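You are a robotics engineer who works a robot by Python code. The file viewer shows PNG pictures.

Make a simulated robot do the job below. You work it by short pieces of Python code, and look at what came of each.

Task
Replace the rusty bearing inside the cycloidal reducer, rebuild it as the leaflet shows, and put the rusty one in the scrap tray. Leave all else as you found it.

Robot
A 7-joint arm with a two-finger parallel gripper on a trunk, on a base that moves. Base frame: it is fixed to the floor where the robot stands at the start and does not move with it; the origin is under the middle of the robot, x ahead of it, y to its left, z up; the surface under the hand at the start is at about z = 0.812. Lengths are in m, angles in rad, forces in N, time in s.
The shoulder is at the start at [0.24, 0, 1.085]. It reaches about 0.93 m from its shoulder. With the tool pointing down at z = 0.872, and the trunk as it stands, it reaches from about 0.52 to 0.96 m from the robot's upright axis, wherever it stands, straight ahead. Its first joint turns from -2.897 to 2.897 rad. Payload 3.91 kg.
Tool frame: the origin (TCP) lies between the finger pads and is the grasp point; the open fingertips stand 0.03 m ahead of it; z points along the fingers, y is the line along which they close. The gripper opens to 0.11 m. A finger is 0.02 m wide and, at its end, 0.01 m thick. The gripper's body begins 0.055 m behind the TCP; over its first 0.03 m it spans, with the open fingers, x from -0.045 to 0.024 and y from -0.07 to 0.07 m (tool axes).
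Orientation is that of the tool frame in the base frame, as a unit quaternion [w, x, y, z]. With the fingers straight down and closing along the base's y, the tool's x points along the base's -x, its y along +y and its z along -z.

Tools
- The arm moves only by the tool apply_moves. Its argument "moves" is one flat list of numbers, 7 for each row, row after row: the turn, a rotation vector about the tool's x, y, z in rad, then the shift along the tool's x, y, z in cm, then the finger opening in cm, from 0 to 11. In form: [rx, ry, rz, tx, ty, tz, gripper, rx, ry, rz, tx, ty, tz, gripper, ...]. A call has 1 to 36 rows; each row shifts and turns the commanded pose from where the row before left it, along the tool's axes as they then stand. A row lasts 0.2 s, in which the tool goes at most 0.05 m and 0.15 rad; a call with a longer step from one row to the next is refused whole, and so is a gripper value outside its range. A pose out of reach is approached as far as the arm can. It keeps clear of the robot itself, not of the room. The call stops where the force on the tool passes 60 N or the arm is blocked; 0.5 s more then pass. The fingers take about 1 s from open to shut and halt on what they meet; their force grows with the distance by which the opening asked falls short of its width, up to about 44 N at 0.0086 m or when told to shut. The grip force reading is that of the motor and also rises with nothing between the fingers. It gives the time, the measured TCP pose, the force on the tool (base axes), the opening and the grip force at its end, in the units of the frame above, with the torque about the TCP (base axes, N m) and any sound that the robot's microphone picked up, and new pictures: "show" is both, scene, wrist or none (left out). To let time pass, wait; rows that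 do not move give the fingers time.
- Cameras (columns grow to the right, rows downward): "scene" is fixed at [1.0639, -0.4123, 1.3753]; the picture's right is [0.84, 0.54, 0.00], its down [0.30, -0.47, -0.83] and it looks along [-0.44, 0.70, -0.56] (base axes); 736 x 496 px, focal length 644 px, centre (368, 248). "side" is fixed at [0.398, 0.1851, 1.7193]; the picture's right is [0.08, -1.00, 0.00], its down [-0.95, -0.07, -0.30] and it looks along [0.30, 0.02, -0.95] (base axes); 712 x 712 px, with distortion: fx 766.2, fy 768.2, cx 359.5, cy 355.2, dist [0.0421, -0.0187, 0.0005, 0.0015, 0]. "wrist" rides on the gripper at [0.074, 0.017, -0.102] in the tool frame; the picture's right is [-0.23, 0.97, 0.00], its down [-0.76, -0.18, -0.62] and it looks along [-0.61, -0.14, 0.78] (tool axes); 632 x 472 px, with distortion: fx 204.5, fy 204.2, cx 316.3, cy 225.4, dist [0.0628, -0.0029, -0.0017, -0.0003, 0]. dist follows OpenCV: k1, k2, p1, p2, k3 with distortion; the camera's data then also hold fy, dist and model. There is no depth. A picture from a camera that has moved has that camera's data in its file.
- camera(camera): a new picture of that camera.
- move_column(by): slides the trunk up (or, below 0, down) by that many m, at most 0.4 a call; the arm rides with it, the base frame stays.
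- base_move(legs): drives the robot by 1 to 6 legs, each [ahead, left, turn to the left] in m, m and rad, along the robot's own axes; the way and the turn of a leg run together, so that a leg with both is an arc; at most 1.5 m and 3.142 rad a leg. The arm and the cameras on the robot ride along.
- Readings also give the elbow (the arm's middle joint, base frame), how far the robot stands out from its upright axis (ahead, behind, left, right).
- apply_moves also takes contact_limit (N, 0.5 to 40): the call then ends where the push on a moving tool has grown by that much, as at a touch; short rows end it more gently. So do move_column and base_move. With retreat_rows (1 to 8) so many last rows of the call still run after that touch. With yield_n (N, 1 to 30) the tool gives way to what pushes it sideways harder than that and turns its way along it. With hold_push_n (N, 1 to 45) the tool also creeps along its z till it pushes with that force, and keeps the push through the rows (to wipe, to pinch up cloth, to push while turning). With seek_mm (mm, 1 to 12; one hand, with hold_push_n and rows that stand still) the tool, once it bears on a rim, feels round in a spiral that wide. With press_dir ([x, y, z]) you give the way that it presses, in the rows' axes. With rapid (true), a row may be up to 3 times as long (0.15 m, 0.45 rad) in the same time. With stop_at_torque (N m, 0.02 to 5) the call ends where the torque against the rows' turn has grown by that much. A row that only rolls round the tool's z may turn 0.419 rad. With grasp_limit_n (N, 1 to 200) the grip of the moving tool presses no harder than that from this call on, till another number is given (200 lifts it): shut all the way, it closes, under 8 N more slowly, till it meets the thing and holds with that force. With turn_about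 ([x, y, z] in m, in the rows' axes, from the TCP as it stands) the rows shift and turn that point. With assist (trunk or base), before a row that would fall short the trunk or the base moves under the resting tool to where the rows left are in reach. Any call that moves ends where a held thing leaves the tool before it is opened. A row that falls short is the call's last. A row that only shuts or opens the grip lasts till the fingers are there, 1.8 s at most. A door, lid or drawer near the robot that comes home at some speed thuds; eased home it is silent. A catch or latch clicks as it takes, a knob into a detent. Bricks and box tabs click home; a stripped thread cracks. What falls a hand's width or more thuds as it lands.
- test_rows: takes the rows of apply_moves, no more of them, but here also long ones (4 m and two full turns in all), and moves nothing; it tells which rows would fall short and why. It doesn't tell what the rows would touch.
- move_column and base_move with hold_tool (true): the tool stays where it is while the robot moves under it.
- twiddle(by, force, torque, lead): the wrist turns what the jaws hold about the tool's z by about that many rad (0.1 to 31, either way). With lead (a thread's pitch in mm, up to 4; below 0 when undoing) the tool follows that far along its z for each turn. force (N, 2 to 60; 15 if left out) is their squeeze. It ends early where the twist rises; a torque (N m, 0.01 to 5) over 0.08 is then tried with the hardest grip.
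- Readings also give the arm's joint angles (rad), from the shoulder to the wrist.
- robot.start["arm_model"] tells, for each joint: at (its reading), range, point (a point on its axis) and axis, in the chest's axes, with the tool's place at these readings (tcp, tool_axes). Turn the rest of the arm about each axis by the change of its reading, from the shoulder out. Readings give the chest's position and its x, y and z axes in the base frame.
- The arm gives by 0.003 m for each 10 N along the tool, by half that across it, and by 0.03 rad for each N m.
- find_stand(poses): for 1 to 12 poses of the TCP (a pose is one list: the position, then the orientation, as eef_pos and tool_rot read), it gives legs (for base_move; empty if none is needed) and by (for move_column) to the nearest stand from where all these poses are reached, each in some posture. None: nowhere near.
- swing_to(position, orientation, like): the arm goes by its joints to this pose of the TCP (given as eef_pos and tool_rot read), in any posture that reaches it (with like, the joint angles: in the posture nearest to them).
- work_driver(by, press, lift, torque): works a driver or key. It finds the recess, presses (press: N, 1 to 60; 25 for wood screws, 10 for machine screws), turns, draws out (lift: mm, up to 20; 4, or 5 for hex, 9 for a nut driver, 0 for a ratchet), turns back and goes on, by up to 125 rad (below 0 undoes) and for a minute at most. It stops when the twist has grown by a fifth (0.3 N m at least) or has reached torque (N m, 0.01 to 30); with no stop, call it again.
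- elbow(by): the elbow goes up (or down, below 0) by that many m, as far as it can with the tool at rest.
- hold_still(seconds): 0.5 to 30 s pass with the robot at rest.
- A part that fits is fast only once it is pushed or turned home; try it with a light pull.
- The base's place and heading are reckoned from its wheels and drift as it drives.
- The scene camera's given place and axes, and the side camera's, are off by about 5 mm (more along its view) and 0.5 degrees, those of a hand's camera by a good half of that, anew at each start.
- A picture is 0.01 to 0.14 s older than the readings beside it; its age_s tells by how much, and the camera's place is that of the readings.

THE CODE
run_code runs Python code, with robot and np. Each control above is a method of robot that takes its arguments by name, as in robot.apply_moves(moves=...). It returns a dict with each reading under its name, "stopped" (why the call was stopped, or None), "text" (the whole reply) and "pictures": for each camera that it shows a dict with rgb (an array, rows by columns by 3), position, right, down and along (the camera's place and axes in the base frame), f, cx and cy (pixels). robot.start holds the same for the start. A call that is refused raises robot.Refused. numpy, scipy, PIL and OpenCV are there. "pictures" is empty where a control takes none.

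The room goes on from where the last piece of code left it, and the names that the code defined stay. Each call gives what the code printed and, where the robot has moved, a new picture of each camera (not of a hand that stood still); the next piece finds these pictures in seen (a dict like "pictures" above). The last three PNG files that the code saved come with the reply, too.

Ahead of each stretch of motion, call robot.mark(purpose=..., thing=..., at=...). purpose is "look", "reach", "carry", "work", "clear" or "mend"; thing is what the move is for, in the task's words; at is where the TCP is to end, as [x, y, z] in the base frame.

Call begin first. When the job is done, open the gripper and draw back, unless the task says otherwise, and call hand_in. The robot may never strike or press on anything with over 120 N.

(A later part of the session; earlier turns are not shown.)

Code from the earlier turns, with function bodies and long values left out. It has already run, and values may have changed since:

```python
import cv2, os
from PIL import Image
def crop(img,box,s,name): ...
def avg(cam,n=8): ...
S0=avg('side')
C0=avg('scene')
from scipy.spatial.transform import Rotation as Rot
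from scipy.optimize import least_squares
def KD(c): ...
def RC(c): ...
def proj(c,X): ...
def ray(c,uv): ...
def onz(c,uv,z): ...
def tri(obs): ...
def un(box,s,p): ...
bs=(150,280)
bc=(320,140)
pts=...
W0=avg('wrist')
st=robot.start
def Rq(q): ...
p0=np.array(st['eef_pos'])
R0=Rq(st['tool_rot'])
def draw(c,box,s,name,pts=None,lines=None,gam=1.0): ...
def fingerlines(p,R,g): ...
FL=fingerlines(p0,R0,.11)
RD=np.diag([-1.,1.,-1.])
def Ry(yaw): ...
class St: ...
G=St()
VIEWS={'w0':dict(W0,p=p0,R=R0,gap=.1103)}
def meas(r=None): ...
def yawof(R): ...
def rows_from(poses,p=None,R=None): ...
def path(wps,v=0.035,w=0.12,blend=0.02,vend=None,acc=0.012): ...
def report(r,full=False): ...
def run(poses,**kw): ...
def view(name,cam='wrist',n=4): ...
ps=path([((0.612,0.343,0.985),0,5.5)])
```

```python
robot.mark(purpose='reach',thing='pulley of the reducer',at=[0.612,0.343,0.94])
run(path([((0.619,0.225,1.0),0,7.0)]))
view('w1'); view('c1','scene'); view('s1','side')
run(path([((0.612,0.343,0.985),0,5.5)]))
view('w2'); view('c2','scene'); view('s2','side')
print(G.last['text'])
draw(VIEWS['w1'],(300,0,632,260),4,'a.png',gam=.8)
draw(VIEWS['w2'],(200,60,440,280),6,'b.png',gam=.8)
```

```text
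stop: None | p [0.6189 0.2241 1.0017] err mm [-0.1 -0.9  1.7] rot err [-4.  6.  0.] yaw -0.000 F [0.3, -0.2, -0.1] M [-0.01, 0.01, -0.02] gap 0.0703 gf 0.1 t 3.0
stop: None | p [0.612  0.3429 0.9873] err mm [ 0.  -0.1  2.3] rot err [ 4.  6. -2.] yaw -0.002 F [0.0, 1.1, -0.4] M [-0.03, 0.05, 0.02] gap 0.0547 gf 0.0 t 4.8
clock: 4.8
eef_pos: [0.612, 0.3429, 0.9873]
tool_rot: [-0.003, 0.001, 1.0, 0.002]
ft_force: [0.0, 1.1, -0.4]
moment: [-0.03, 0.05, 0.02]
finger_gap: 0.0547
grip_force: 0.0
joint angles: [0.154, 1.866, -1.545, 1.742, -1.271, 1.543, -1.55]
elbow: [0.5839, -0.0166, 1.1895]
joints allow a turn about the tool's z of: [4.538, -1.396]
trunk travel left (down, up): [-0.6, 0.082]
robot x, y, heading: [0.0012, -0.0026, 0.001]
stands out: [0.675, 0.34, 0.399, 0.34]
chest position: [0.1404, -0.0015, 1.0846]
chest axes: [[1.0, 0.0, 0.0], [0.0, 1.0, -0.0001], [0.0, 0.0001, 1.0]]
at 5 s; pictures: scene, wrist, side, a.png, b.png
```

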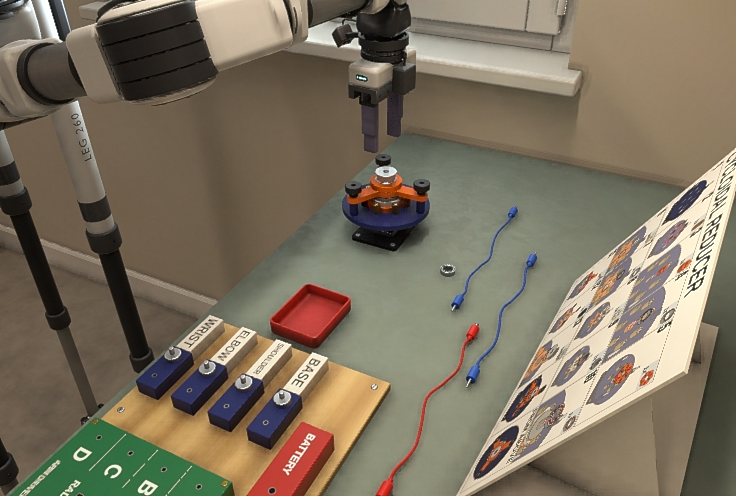

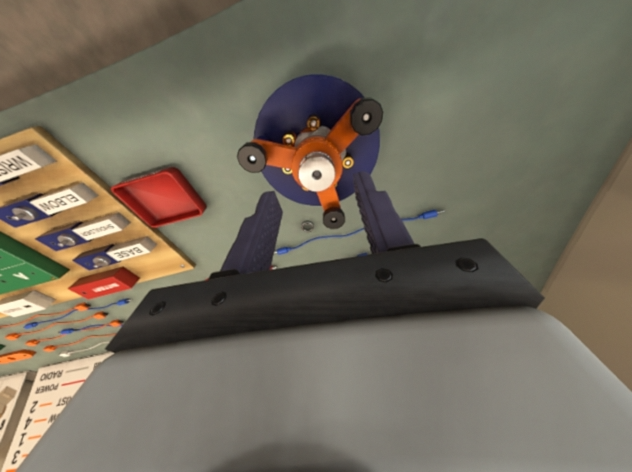

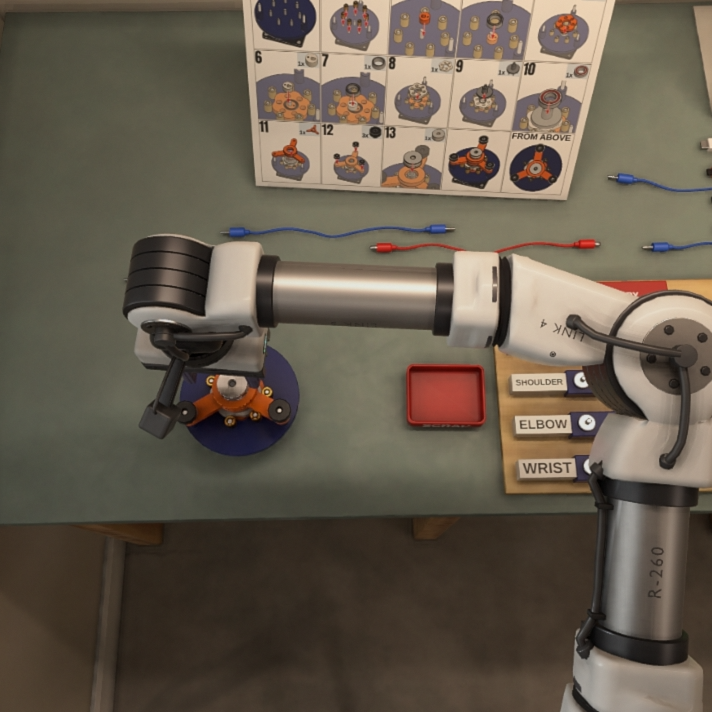

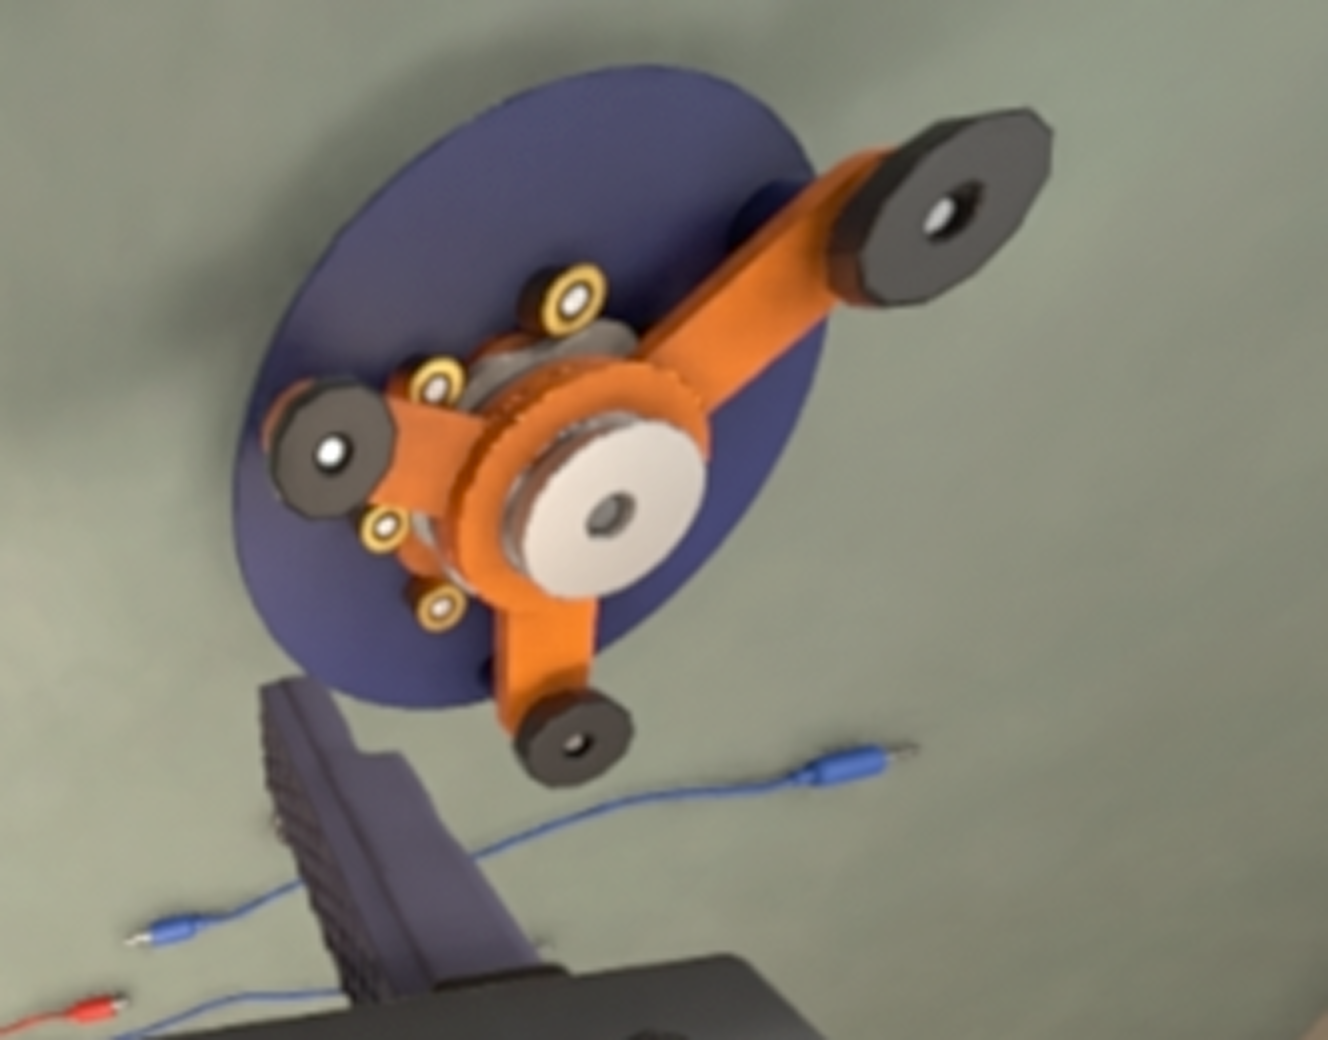

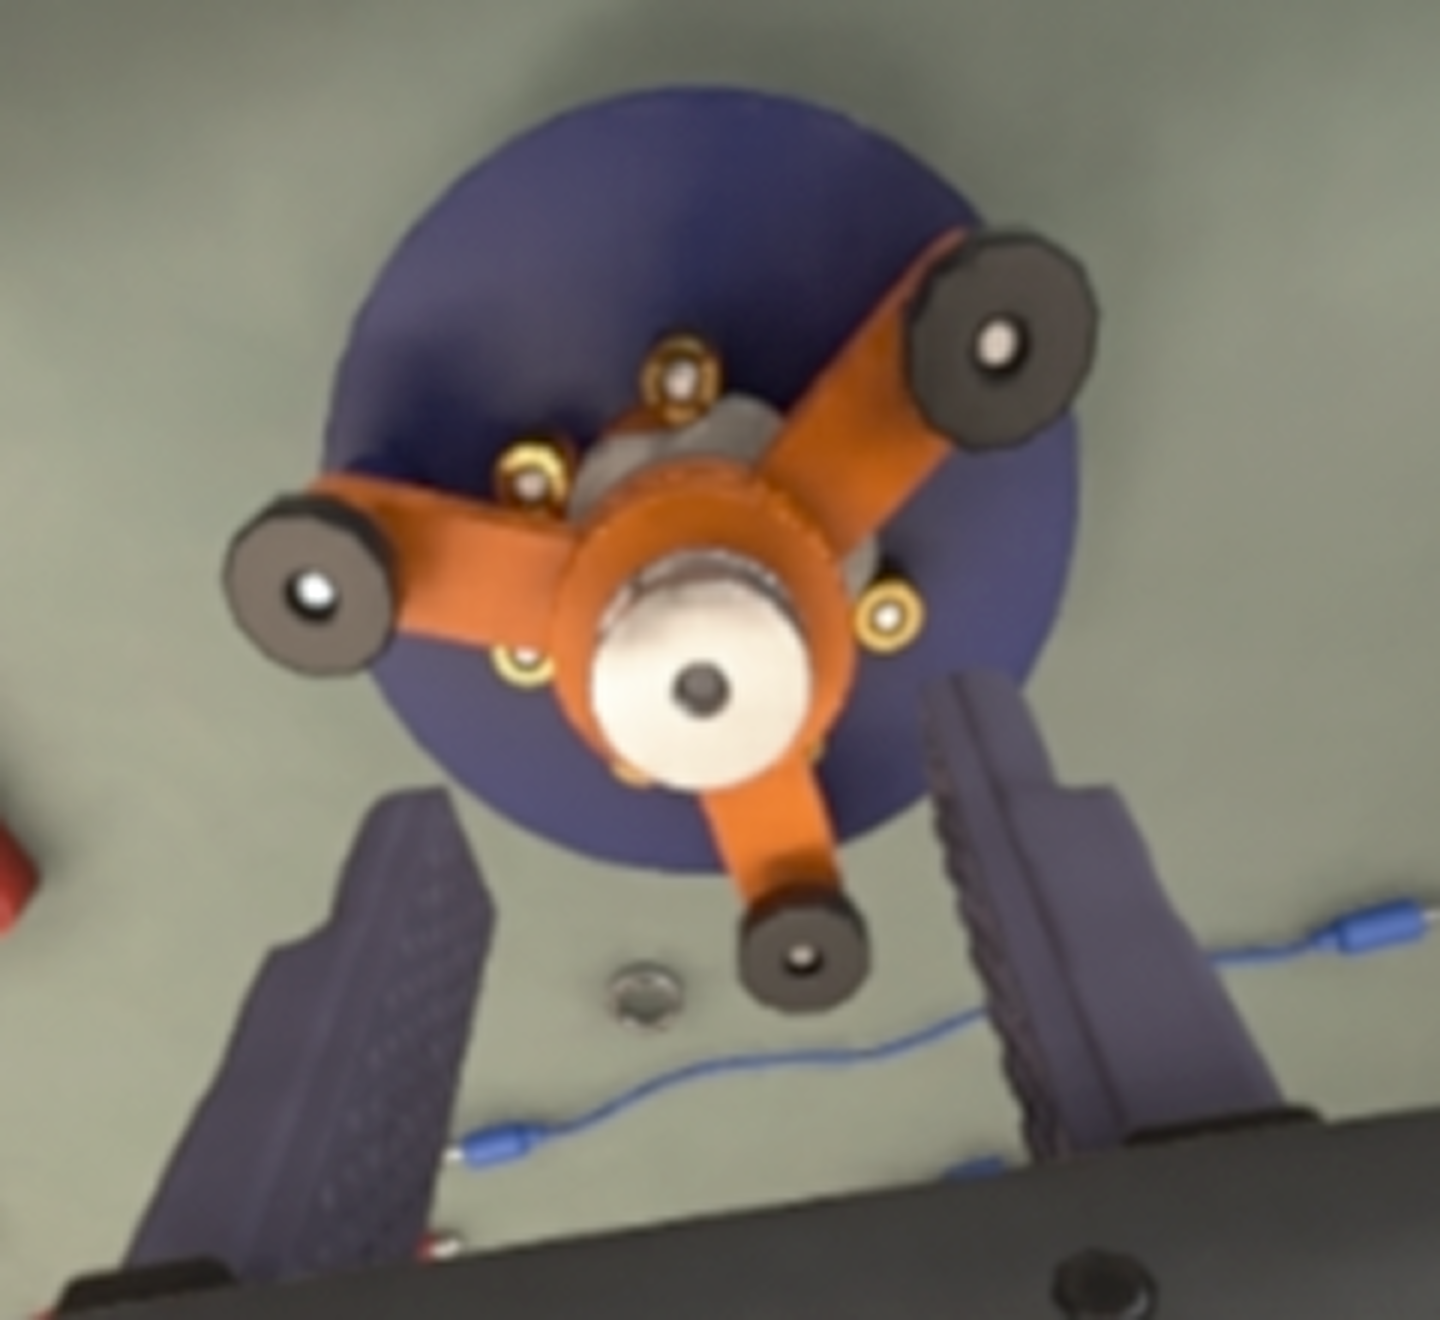

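```python
VIEWS['s0']=dict(S0,p=p0,R=R0,gap=.1103);VIEWS['c0']=dict(C0,p=p0,R=R0,gap=.1103)
for k in ['w0','w1','w2']:
    v=VIEWS[k]; print(k,v['R'].T@(v['position']-v['p']),(RC(v)@v['R']).ravel(), v['position'])
def grid(c,box,s,gam=.7,step=5):
    im=draw(c,box,s,None,gam=gam)
    x0,y0,x1,y1=box
    for x in range(-(-x0//step)*step,x1,step):
        X=int((x-x0+.5)*s-.5); cv2.line(im,(X,0),(X,6),(255,255,0),1)
        if x%(2*step)==0: cv2.putText(im,str(x),(X-12,18),0,.38,(255,255,0),1)
    for y in range(-(-y0//step)*step,y1,step):
        Y=int((y-y0+.5)*s-.5); cv2.line(im,(0,Y),(6,Y),(255,255,0),1)
        if y%(2*step)==0: cv2.putText(im,str(y),(8,Y+4),0,.38,(255,255,0),1)
    return im
def sheet(ims,name,cols=3):
    h=max(i.shape[0] for i in ims);w=max(i.shape[1] for i in ims)
    rows=-(-len(ims)//cols); o=np.zeros((rows*h,cols*w,3),np.uint8)
    for k,i in enumerate(ims): o[k//cols*h:k//cols*h+i.shape[0],k%cols*w:k%cols*w+i.shape[1]]=i
    Image.fromarray(o).save(name)
ims=[];BOX={}
for sg in (-1,1):
  for k in ['w0','w1','w2']:
    v=VIEWS[k]; uv=proj(v,v['p']+v['R']@[0,sg*v['gap']/2,.02])[0].round().astype(int)
    b=(uv[0]-25,uv[1]-25,uv[0]+25,uv[1]+25);BOX[k,sg]=b
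    ims.append(grid(v,b,10,gam=.55))
sheet(ims,'a.png');print(BOX)
draw(VIEWS['w1'],(0,0,330,300),4,'b.png')
draw(VIEWS['w0'],(290,0,632,260),4,'c.png')
```

```text
w0 [ 0.0745  0.0178 -0.1056] [-0.2265  0.974   0.001  -0.7626 -0.1767 -0.6223 -0.6059 -0.1417  0.7828] [ 0.5642 -0.1036  1.1396]
w1 [ 0.0742  0.0171 -0.1022] [-0.2302  0.9731  0.0012 -0.7592 -0.1788 -0.6258 -0.6088 -0.145   0.78  ] [0.5453 0.2416 1.1043]
w2 [ 0.0742  0.018  -0.1011] [-0.2289  0.9735  0.0014 -0.7608 -0.178  -0.6241 -0.6073 -0.1439  0.7813] [0.5384 0.3606 1.0889]
{('w0', -1): (np.int64(219), np.int64(189), np.int64(269), np.int64(239)), ('w1', -1): (np.int64(245), np.int64(185), np.int64(295), np.int64(235)), ('w2', -1): (np.int64(254), np.int64(185), np.int64(304), np.int64(235)), ('w0', 1): (np.int64(371), np.int64(158), np.int64(421), np.int64(208)), ('w1', 1): (np.int64(343), np.int64(166), np.int64(393), np.int64(216)), ('w2', 1): (np.int64(330), np.int64(170), np.int64(380), np.int64(220))}
at 5 s; pictures: a.png, b.png, c.png
```

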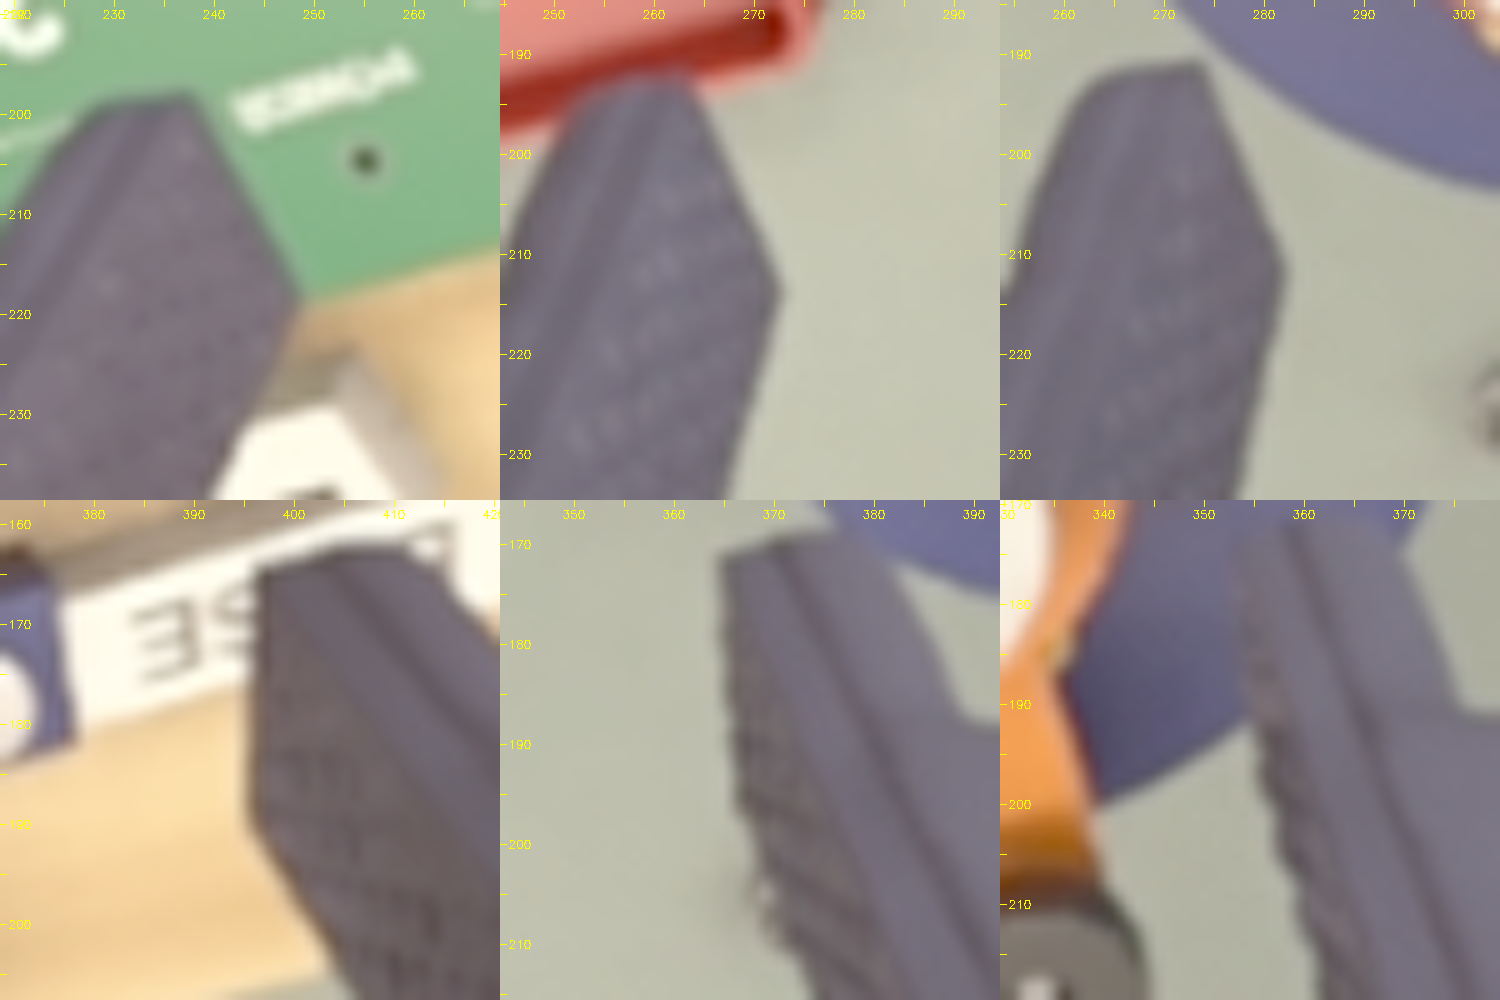

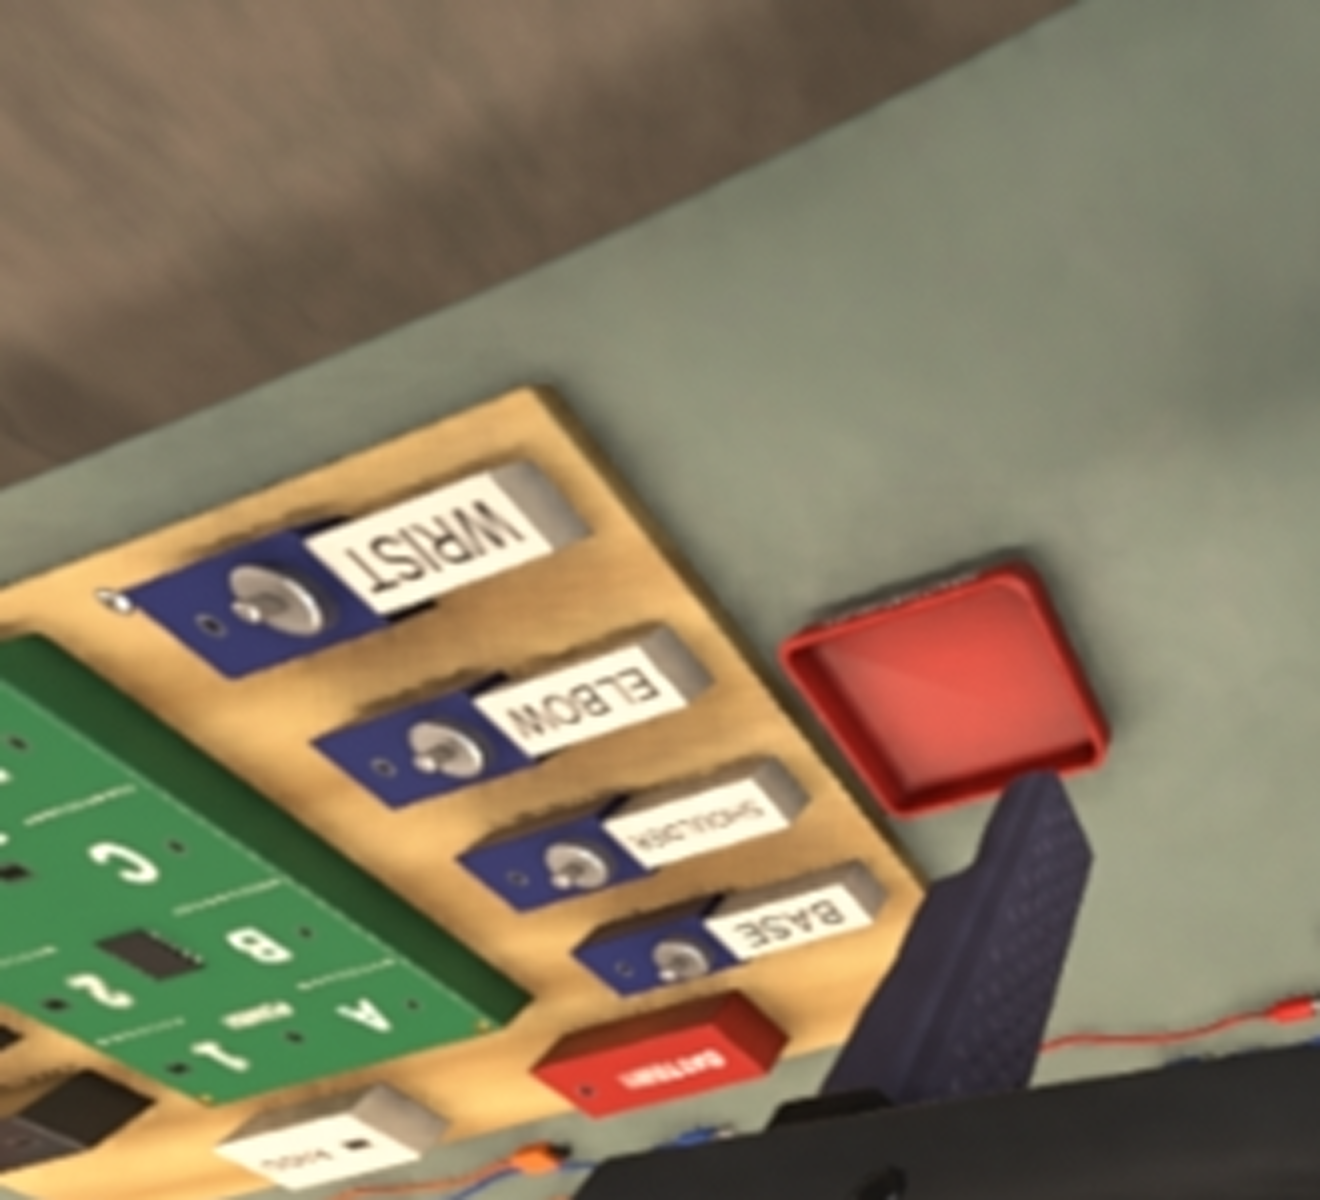

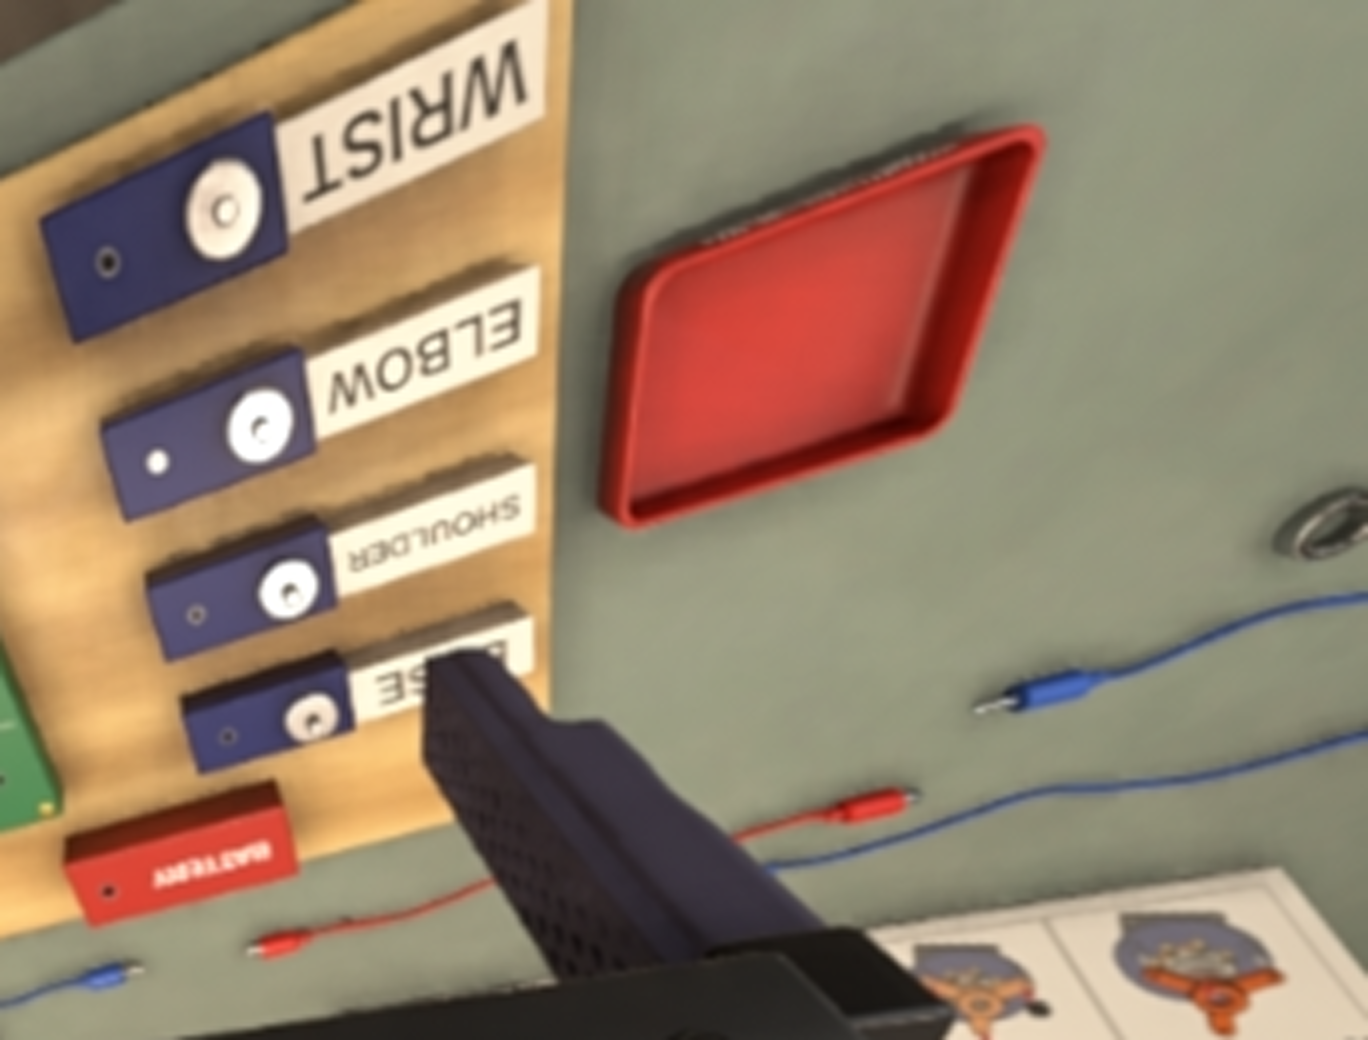

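```python
r=robot.camera(camera='wrist'); print(r.keys()); print(r['text']); print({k:v for k,v in r['pictures']['wrist'].items() if k!='rgb'})
AM=robot.start['arm_model']
def fk(r):
    q=np.array(r['joint angles']); p=np.array(AM['tcp']); R=np.array(AM['tool_axes']).T
    for j in range(6,-1,-1):
        a=np.array(AM['axis'][j]);a=a/np.linalg.norm(a);o=np.array(AM['point'][j])
        Q=Rot.from_rotvec(a*(q[j]-AM['at'][j])).as_matrix(); p=o+Q@(p-o); R=Q@R
    C=np.array(r['chest axes']).T
    return np.array(r['chest position'])+C@p, C@R
for r in [robot.start]+[l[2] for l in G.log]:
    p,R=fk(r); print(p,r['eef_pos'],Rot.from_matrix(R@RD.T).as_rotvec(),Rot.from_matrix(Rq(r['tool_rot'])@RD.T).as_rotvec(),r['chest position'])
for k in ['w0','w1','w2']:
    print(k,Rot.from_matrix(RC(VIEWS[k]).T@RC(VIEWS['w0'])).as_rotvec())
crop(S0['rgb'],(480,270,712,500),5,'a.png')
crop(C0['rgb'],(100,290,400,496),5,'b.png')
```

```text
dict_keys(['stopped', 'text', 'taken', 'pictures'])
taken
{'position': array([0.5384, 0.3606, 1.0889]), 'right': array([0.2308, 0.973 , 0.0011]), 'down': array([ 0.7642, -0.182 ,  0.6188]), 'along': array([ 0.6024, -0.142 , -0.7855]), 'f': 204.5, 'cx': 316.3, 'cy': 225.4, 'fy': 204.2, 'dist': array([ 0.0628, -0.0029, -0.0017, -0.0003,  0.    ]), 'model': 'radial', 'age_s': 0.104}
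[ 0.6385 -0.1232  1.0349] [0.6389, -0.1214, 1.0341] [0.0012 0.0012 0.0016] [ 0.    -0.002  0.   ] [0.1404, -0.0015, 1.0851]
[0.6183 0.2232 1.0009] [0.6189, 0.2241, 1.0017] [-0.0055  0.0057 -0.0014] [-0.004  0.006  0.   ] [0.1403, -0.0015, 1.0846]
[0.6125 0.3417 0.9863] [0.612, 0.3429, 0.9873] [ 0.0023  0.0045 -0.0036] [ 0.004  0.006 -0.002] [0.1404, -0.0015, 1.0846]
w0 [0. 0. 0.]
w1 [-0.0053  0.0037 -0.0038]
w2 [ 0.003   0.0058 -0.0044]
at 5 s; pictures: a.png, b.png
```

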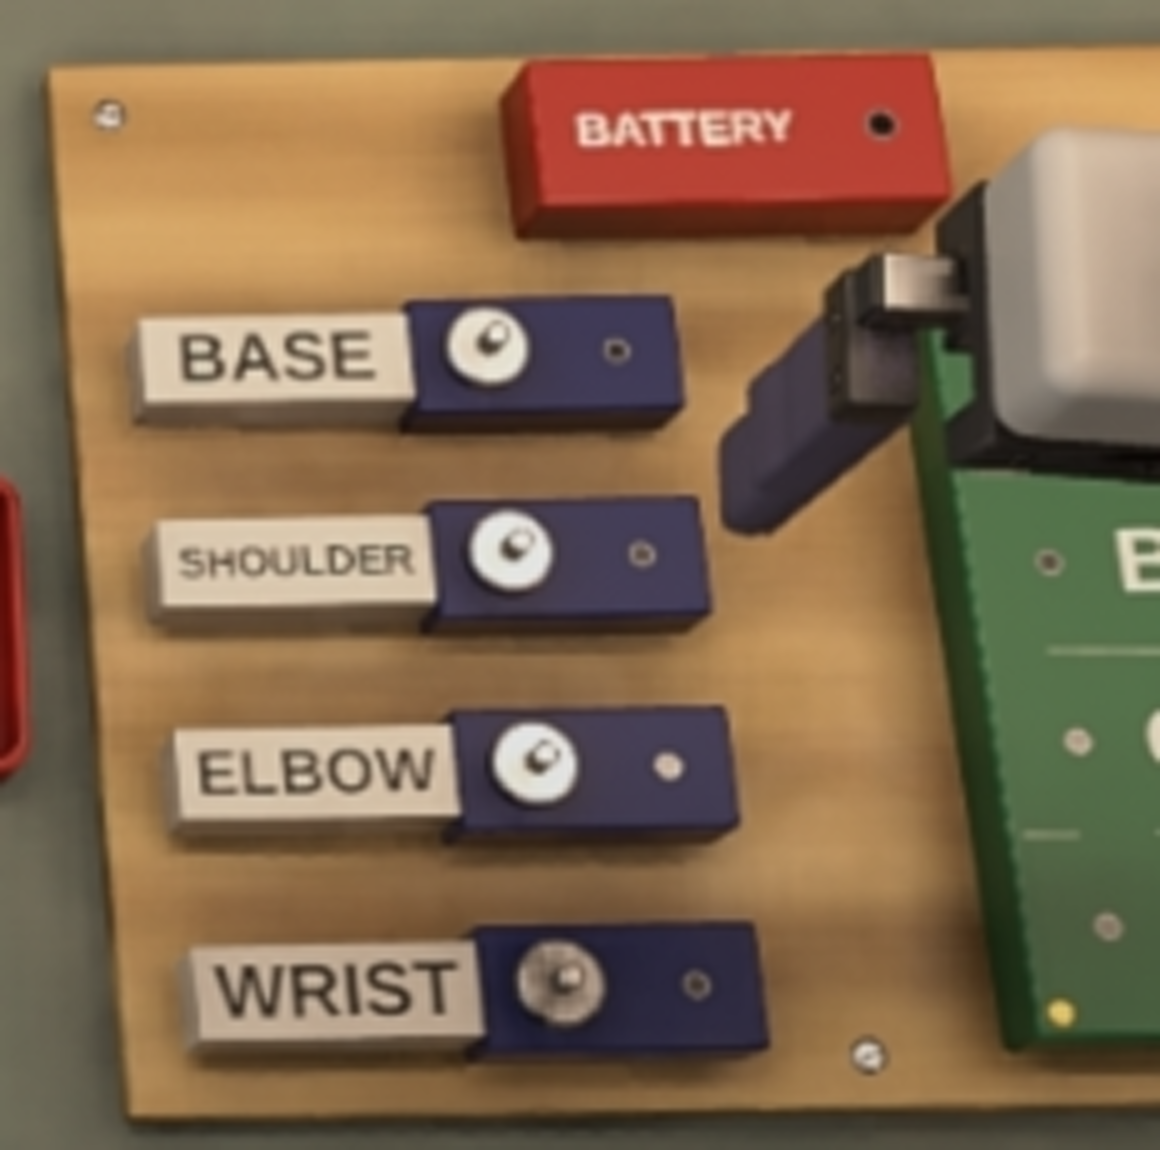

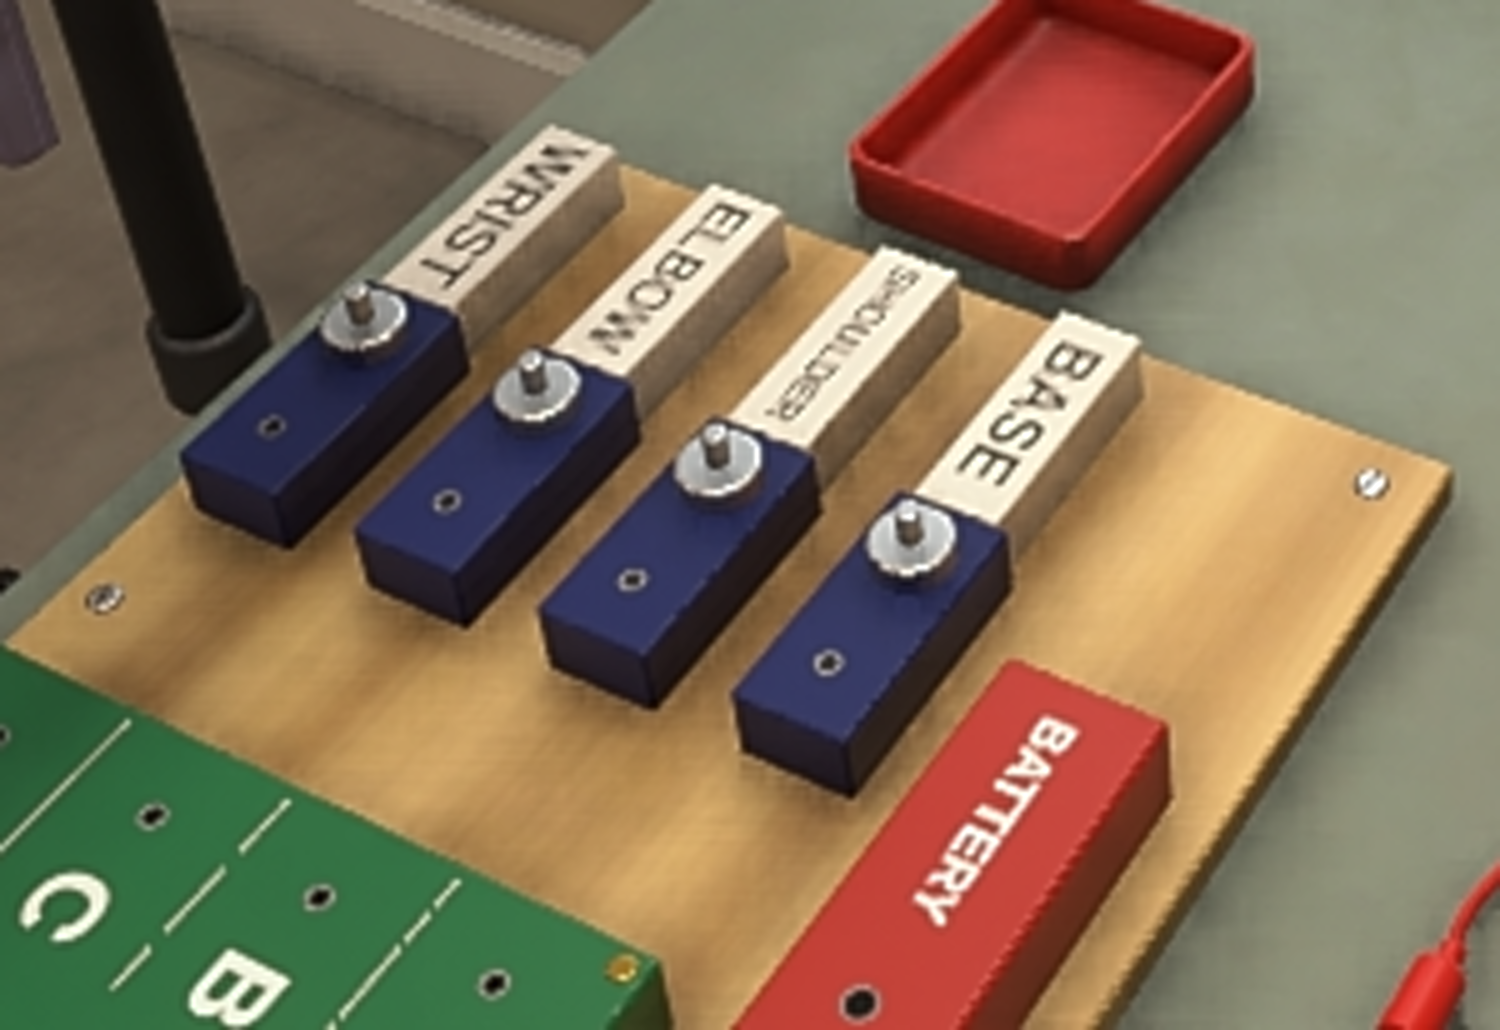

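```python
OBS=[]
def add(view,off,s,d,sig=0.3):
    for k,uv in d.items(): OBS.append((view,k,np.array(un(off,s,uv)),sig))
add('s0',(480,270),5,dict(kBA=(617,350),kSH=(642,553),kEL=(668,766),kWR=(697,984),kBAT=(881,123),sc1=(110,114),sc2=(869,1055),kB=(1049,562),kC=(1078,741),kD=(1108,926)))
add('c0',(100,290),5,dict(kWR=(272,426),kEL=(447,500),kSH=(632,579),kBA=(828,662),kBAT=(860,1002),sc1=(1372,482),sc2=(103,598),kC=(152,816),kB=(319,897),kA=(494,984),gA=(622,968)))
add('w0',(290,0),4,dict(kWR=(107,261),kEL=(157,461),kSH=(196,613),kBA=(228,735),kBAT=(108,890),gA=(46,807)))
add('w0',(150,140),4,dict(kC=(459,12),kB=(513,125),kA=(560,219)))
add('w1',(0,0),4,dict(kWR=(210,624),kEL=(384,766),kSH=(517,877),kBA=(624,968),kBAT=(587,1090),sc2=(116,601),kD=(18,742),kC=(176,846),kB=(306,932),kA=(413,1004),gA=(483,1024)))
add('w1',(300,0),4,dict(pul=(611,514),nA=(578,741),nB=(951,211),nC=(333,453),p1=(574,300),p2=(436,388),p3=(385,526),p4=(441,607),sB=(938,215),sC=(330,452)))
add('w2',(200,60),6,dict(pul=(701,689),nA=(803,958),nB=(1002,345),nC=(310,592),p1=(681,380),p2=(531,484),p6=(887,616),sB=(996,342),sC=(315,589),new=(646,997)))
add('s0',(150,280),6,dict(pul=(493,618),nA=(508,320),nB=(207,792),nC=(777,779),new=(874,148),p1=(479,845),p2=(630,807),p3=(702,670),p4=(638,540),p6=(367,603),sB=(209,793),sC=(776,782)))
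add('c0',(320,140),7,dict(pul=(463,218),nA=(712,299),nB=(442,121),nC=(234,315),new=(896,900)))
FO=[('w0',1,-1,un((219,189),10,(192,92))),('w0',-1,-1,un((219,189),10,(305,300))),('w1',1,-1,un((245,185),10,(188,68))),('w1',-1,-1,un((245,185),10,(283,291))),
('w2',1,-1,un((254,185),10,(202,60))),('w2',-1,-1,un((254,185),10,(288,270))),('w0',1,1,un((371,158),10,(256,68))),('w0',-1,1,un((371,158),10,(247,320))),('w1',1,1,un((343,166),10,(218,56))),('w1',-1,1,un((343,166),10,(237,300)))]
CT0=np.array([.0743,.0175,-.1025]); MT0=RC(VIEWS['w1'])@VIEWS['w1']['R']
MT0=Rot.from_matrix([RC(VIEWS[k])@VIEWS[k]['R'] for k in ['w0','w1','w2']]).mean().as_matrix()
def mk(base,pos,M):
    d=dict(base); d['position']=pos; d['right'],d['down'],d['along']=M; return d
def ba(wv,verbose=True):
    names=sorted({o[1] for o in OBS})
    X0=[]
    for n in names:
        X0.append(tri([(VIEWS[o[0]],o[2]) for o in OBS if o[1]==n])[0])
    def unpack(x):
        cams={};ct=CT0+x[12:15];mt=MT0@Rot.from_rotvec(x[15:18]).as_matrix().T
        cams['s']=mk(S0,S0['position']+x[0:3],RC(S0)@Rot.from_rotvec(x[3:6]).as_matrix().T)
        cams['c']=mk(C0,C0['position']+x[6:9],RC(C0)@Rot.from_rotvec(x[9:12]).as_matrix().T)
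        T={}
        for i,k in enumerate(wv):
            d=x[20+6*i:26+6*i];v=VIEWS[k]
            R1=RC(v).T@MT0; p1=v['position']-R1@CT0
            Rm=Rot.from_matrix([R1,v['R']]).mean().as_matrix(); pm=(p1+v['p'])/2
            R=Rot.from_rotvec(d[3:]).as_matrix()@Rm;p=pm+d[:3];T[k]=(p,R)
            cams[k]=mk(v,p+R@ct,mt@R.T)
        return cams,T,ct,mt,x[20+6*len(wv):].reshape(-1,3)
    def res(x):
        cams,T,ct,mt,X=unpack(x);r=[]
        for v,n,uv,sg in OBS:
            c=cams[v] if v in cams else cams[v[0]]
            r+=list((proj(c,X[names.index(n)])[0]-uv)/sg)
        for v,sx,sy,uv in FO:
            r+=list((proj(mk(W0,ct,mt),[sx*(.01+x[18]),sy*(VIEWS[v]['gap']/2+x[19]),.03])[0]-uv)/.3)
        r+=list(x[0:3]/.005)+list(x[3:6]/.008)+list(x[6:9]/.005)+list(x[9:12]/.008)+list(x[12:15]/.003)+list(x[15:18]/.005)+[x[18]/.001,x[19]/.001]
        for i in range(len(wv)): r+=list(x[20+6*i:23+6*i]/.0006)+list(x[23+6*i:26+6*i]/.0015)
        return np.array(r)
    x0=np.r_[np.zeros(20+6*len(wv)),np.ravel(X0)]
    s=least_squares(res,x0,x_scale=.001,loss='soft_l1')
    cams,T,ct,mt,X=unpack(s.x)
    cov=np.linalg.inv(s.jac.T@s.jac);sd=np.sqrt(np.diag(cov))
    if verbose:
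        print('rms',np.sqrt(np.mean(s.fun**2)));print((s.x[:20]*1000).round(1));print((sd[:20]*1000).round(1))
        for i,k in enumerate(wv): print(k,T[k][0],(s.x[20+6*i:26+6*i]*1000).round(1))
        for i,o in enumerate(OBS):
            e=s.fun[2*i:2*i+2]
            if np.linalg.norm(e)>2.5: print('out',o[0],o[1],e*o[3])
        print('finger res',(s.fun[2*len(OBS):2*len(OBS)+2*len(FO)]*.3).round(2))
    return cams,T,ct,mt,dict(zip(names,X))
CAM,TT,CT,MT,PT=ba(['w0','w1','w2'])
for k,v in PT.items(): print(k,v)
```

```text
rms 0.5535747790687388
[ 2.   2.8  4.8 -4.  -4.8  1.1  8.7 -7.4  0.8 -9.8  2.5 -1.2 -0.9  0.3  2.2 -0.2 -2.9 -3.7 -0.5  0.9]
[3.2 3.1 2.2 3.3 4.1 1.8 2.7 2.  2.7 2.9 4.3 2.  0.7 0.4 1.  2.3 4.  1.7 0.1 0.3]
w0 [ 0.6387 -0.1209  1.0355] [-0.1  0.2 -0.1  0.4  0.  -0.1]
w1 [0.6187 0.2239 1.0016] [-0.3  0.1 -0.   0.3  0.4 -0.1]
w2 [0.6123 0.3429 0.9867] [ 0.3 -0.2  0.1 -0.5 -0.7  0.4]
finger res [-0.23 -0.   -0.17 -0.37  0.1   1.16  0.12 -0.04  0.   -0.15  0.18  0.23 -0.41 -0.11 -0.05  0.18  0.11  0.    0.23 -0.11]
gA [ 0.7445 -0.1708  0.8332]
kA [ 0.7264 -0.1868  0.8339]
kB [ 0.6826 -0.1909  0.8338]
kBA [ 0.7289 -0.0902  0.8318]
kBAT [ 0.7912 -0.1543  0.8379]
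kC [ 0.6389 -0.1953  0.8338]
kD [ 0.5952 -0.1995  0.8335]
kEL [ 0.6257 -0.1     0.8317]
kSH [ 0.6773 -0.0952  0.8317]
kWR [ 0.5741 -0.1051  0.8319]
nA [0.6778 0.3483 0.9031]
nB [0.5835 0.3916 0.9031]
nC [0.5935 0.2879 0.9032]
new [0.7558 0.2942 0.8057]
p1 [0.5848 0.3471 0.8691]
p2 [0.5939 0.319  0.8704]
p3 [0.6222 0.3088 0.8685]
p4 [0.647  0.324  0.8692]
p6 [0.6298 0.3742 0.8709]
pul [0.6183 0.3425 0.9095]
sB [0.5839 0.3915 0.9006]
sC [0.5938 0.288  0.9006]
sc1 [0.7905 0.0312 0.8119]
sc2 [ 0.5647 -0.1513  0.8116]
at 5 s; pictures: none, as the robot has not moved
```

```python
from scipy.ndimage import map_coordinates, gaussian_filter
def circ(c,r,a0=0,a1=360,n=72):
    t=np.radians(np.linspace(a0,a1,n)); return np.c_[c[0]+r*np.cos(t),c[1]+r*np.sin(t),np.full(n,c[2])]
def edges(cam,pts,w=2.0,sign=0,chan=None):
    """for a closed/open 3D polyline find subpixel edges along normals"""
    uv=proj(cam,pts); t=np.gradient(uv,axis=0); t/=np.linalg.norm(t,axis=1)[:,None]+1e-12; nr=np.c_[t[:,1],-t[:,0]]
    s=np.arange(-w-.5,w+.51,.1); P=uv[:,None]+nr[:,None]*s[None,:,None]
    im=cam['rgb'].astype(float)
    prof=np.stack([map_coordinates(im[...,k],[P[...,1],P[...,0]],order=3,mode='nearest') for k in range(3)],-1)
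    g=np.linalg.norm(prof[:,10:]-prof[:,:-10],axis=-1); ss=s[5:-5]
    i=g.argmax(1); ok=(i>0)&(i<len(ss)-1)
    return uv+nr*ss[i][:,None],nr,g.max(1)*ok
def fitc(cams,c,r,free='xyr',arcs=None,w=2.0,thr=8,it=3,verbose=True):
    v=dict(x=c[0],y=c[1],z=c[2],r=r)
    for k in range(it):
        E=[]
        for j,cam in enumerate(cams):
            a=(arcs[j] if arcs and arcs[j] else [(0,360)])
            for a0,a1 in a:
                n=max(6,int((a1-a0)/5)); e,nr,g=edges(cam,circ([v['x'],v['y'],v['z']],v['r'],a0,a1,n),w if k==0 else min(w,1.2))
                E.append((cam,a0,a1,n,e,nr,g>thr))
        def res(x):
            u=dict(v);u.update(zip(free,x))
            return np.concatenate([(((proj(cam,circ([u['x'],u['y'],u['z']],u['r'],a0,a1,n))-e)*nr).sum(1))[ok] for cam,a0,a1,n,e,nr,ok in E])
        s=least_squares(res,[v[f] for f in free],x_scale=.001,loss='cauchy',f_scale=.25); v.update(zip(free,s.x))
    if verbose: print('circle',np.array([v['x'],v['y'],v['z']]),'r %.5f'%v['r'],'med px %.2f'%np.median(abs(s.fun)),'n',len(s.fun))
    return np.array([v['x'],v['y'],v['z']]),v['r']
SC,CC=CAM['s'],CAM['c']
al=[CAM['w1'],CAM['w2'],SC,CC]
cp,rp=fitc(al,PT['pul'],.0145,'xyzr')
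for n in 'ABC': fitc(al,PT['n'+n],.0118,'xyzr')
cb,rb=fitc(al[:3],[.6183,.3426,.857],.07,'xyzr',w=4)
cn,rn=fitc([SC,CC,CAM['w2']],PT['new'],.0105,'xyzr')
L=[circ(cp,rp),circ(cb,rb),circ(cn,rn)]+[circ(PT['n'+n],.012) for n in 'ABC']+[circ([*cp[:2],.8975],rp),circ([*cp[:2],.895],.0225)]
draw(CC,(335,145,465,285),9,'a.png',lines=L,gam=.7)
draw(CAM['w2'],(225,60,400,240),7,'b.png',lines=L,gam=.8)
draw(CAM['w1'],(350,5,575,205),6,'c.png',lines=L,gam=.8)
```

```text
circle [0.6185 0.3425 0.9096] r 0.01669 med px 0.23 n 286
circle [0.6785 0.3483 0.9035] r 0.01246 med px 0.20 n 270
circle [0.584  0.3916 0.9034] r 0.01256 med px 0.24 n 255
circle [0.5938 0.2881 0.9032] r 0.01164 med px 0.20 n 222
circle [0.6186 0.3423 0.8533] r 0.06972 med px 0.20 n 185
circle [0.7549 0.2942 0.8039] r 0.00931 med px 0.28 n 175
at 5 s; pictures: a.png, b.png, c.png
```

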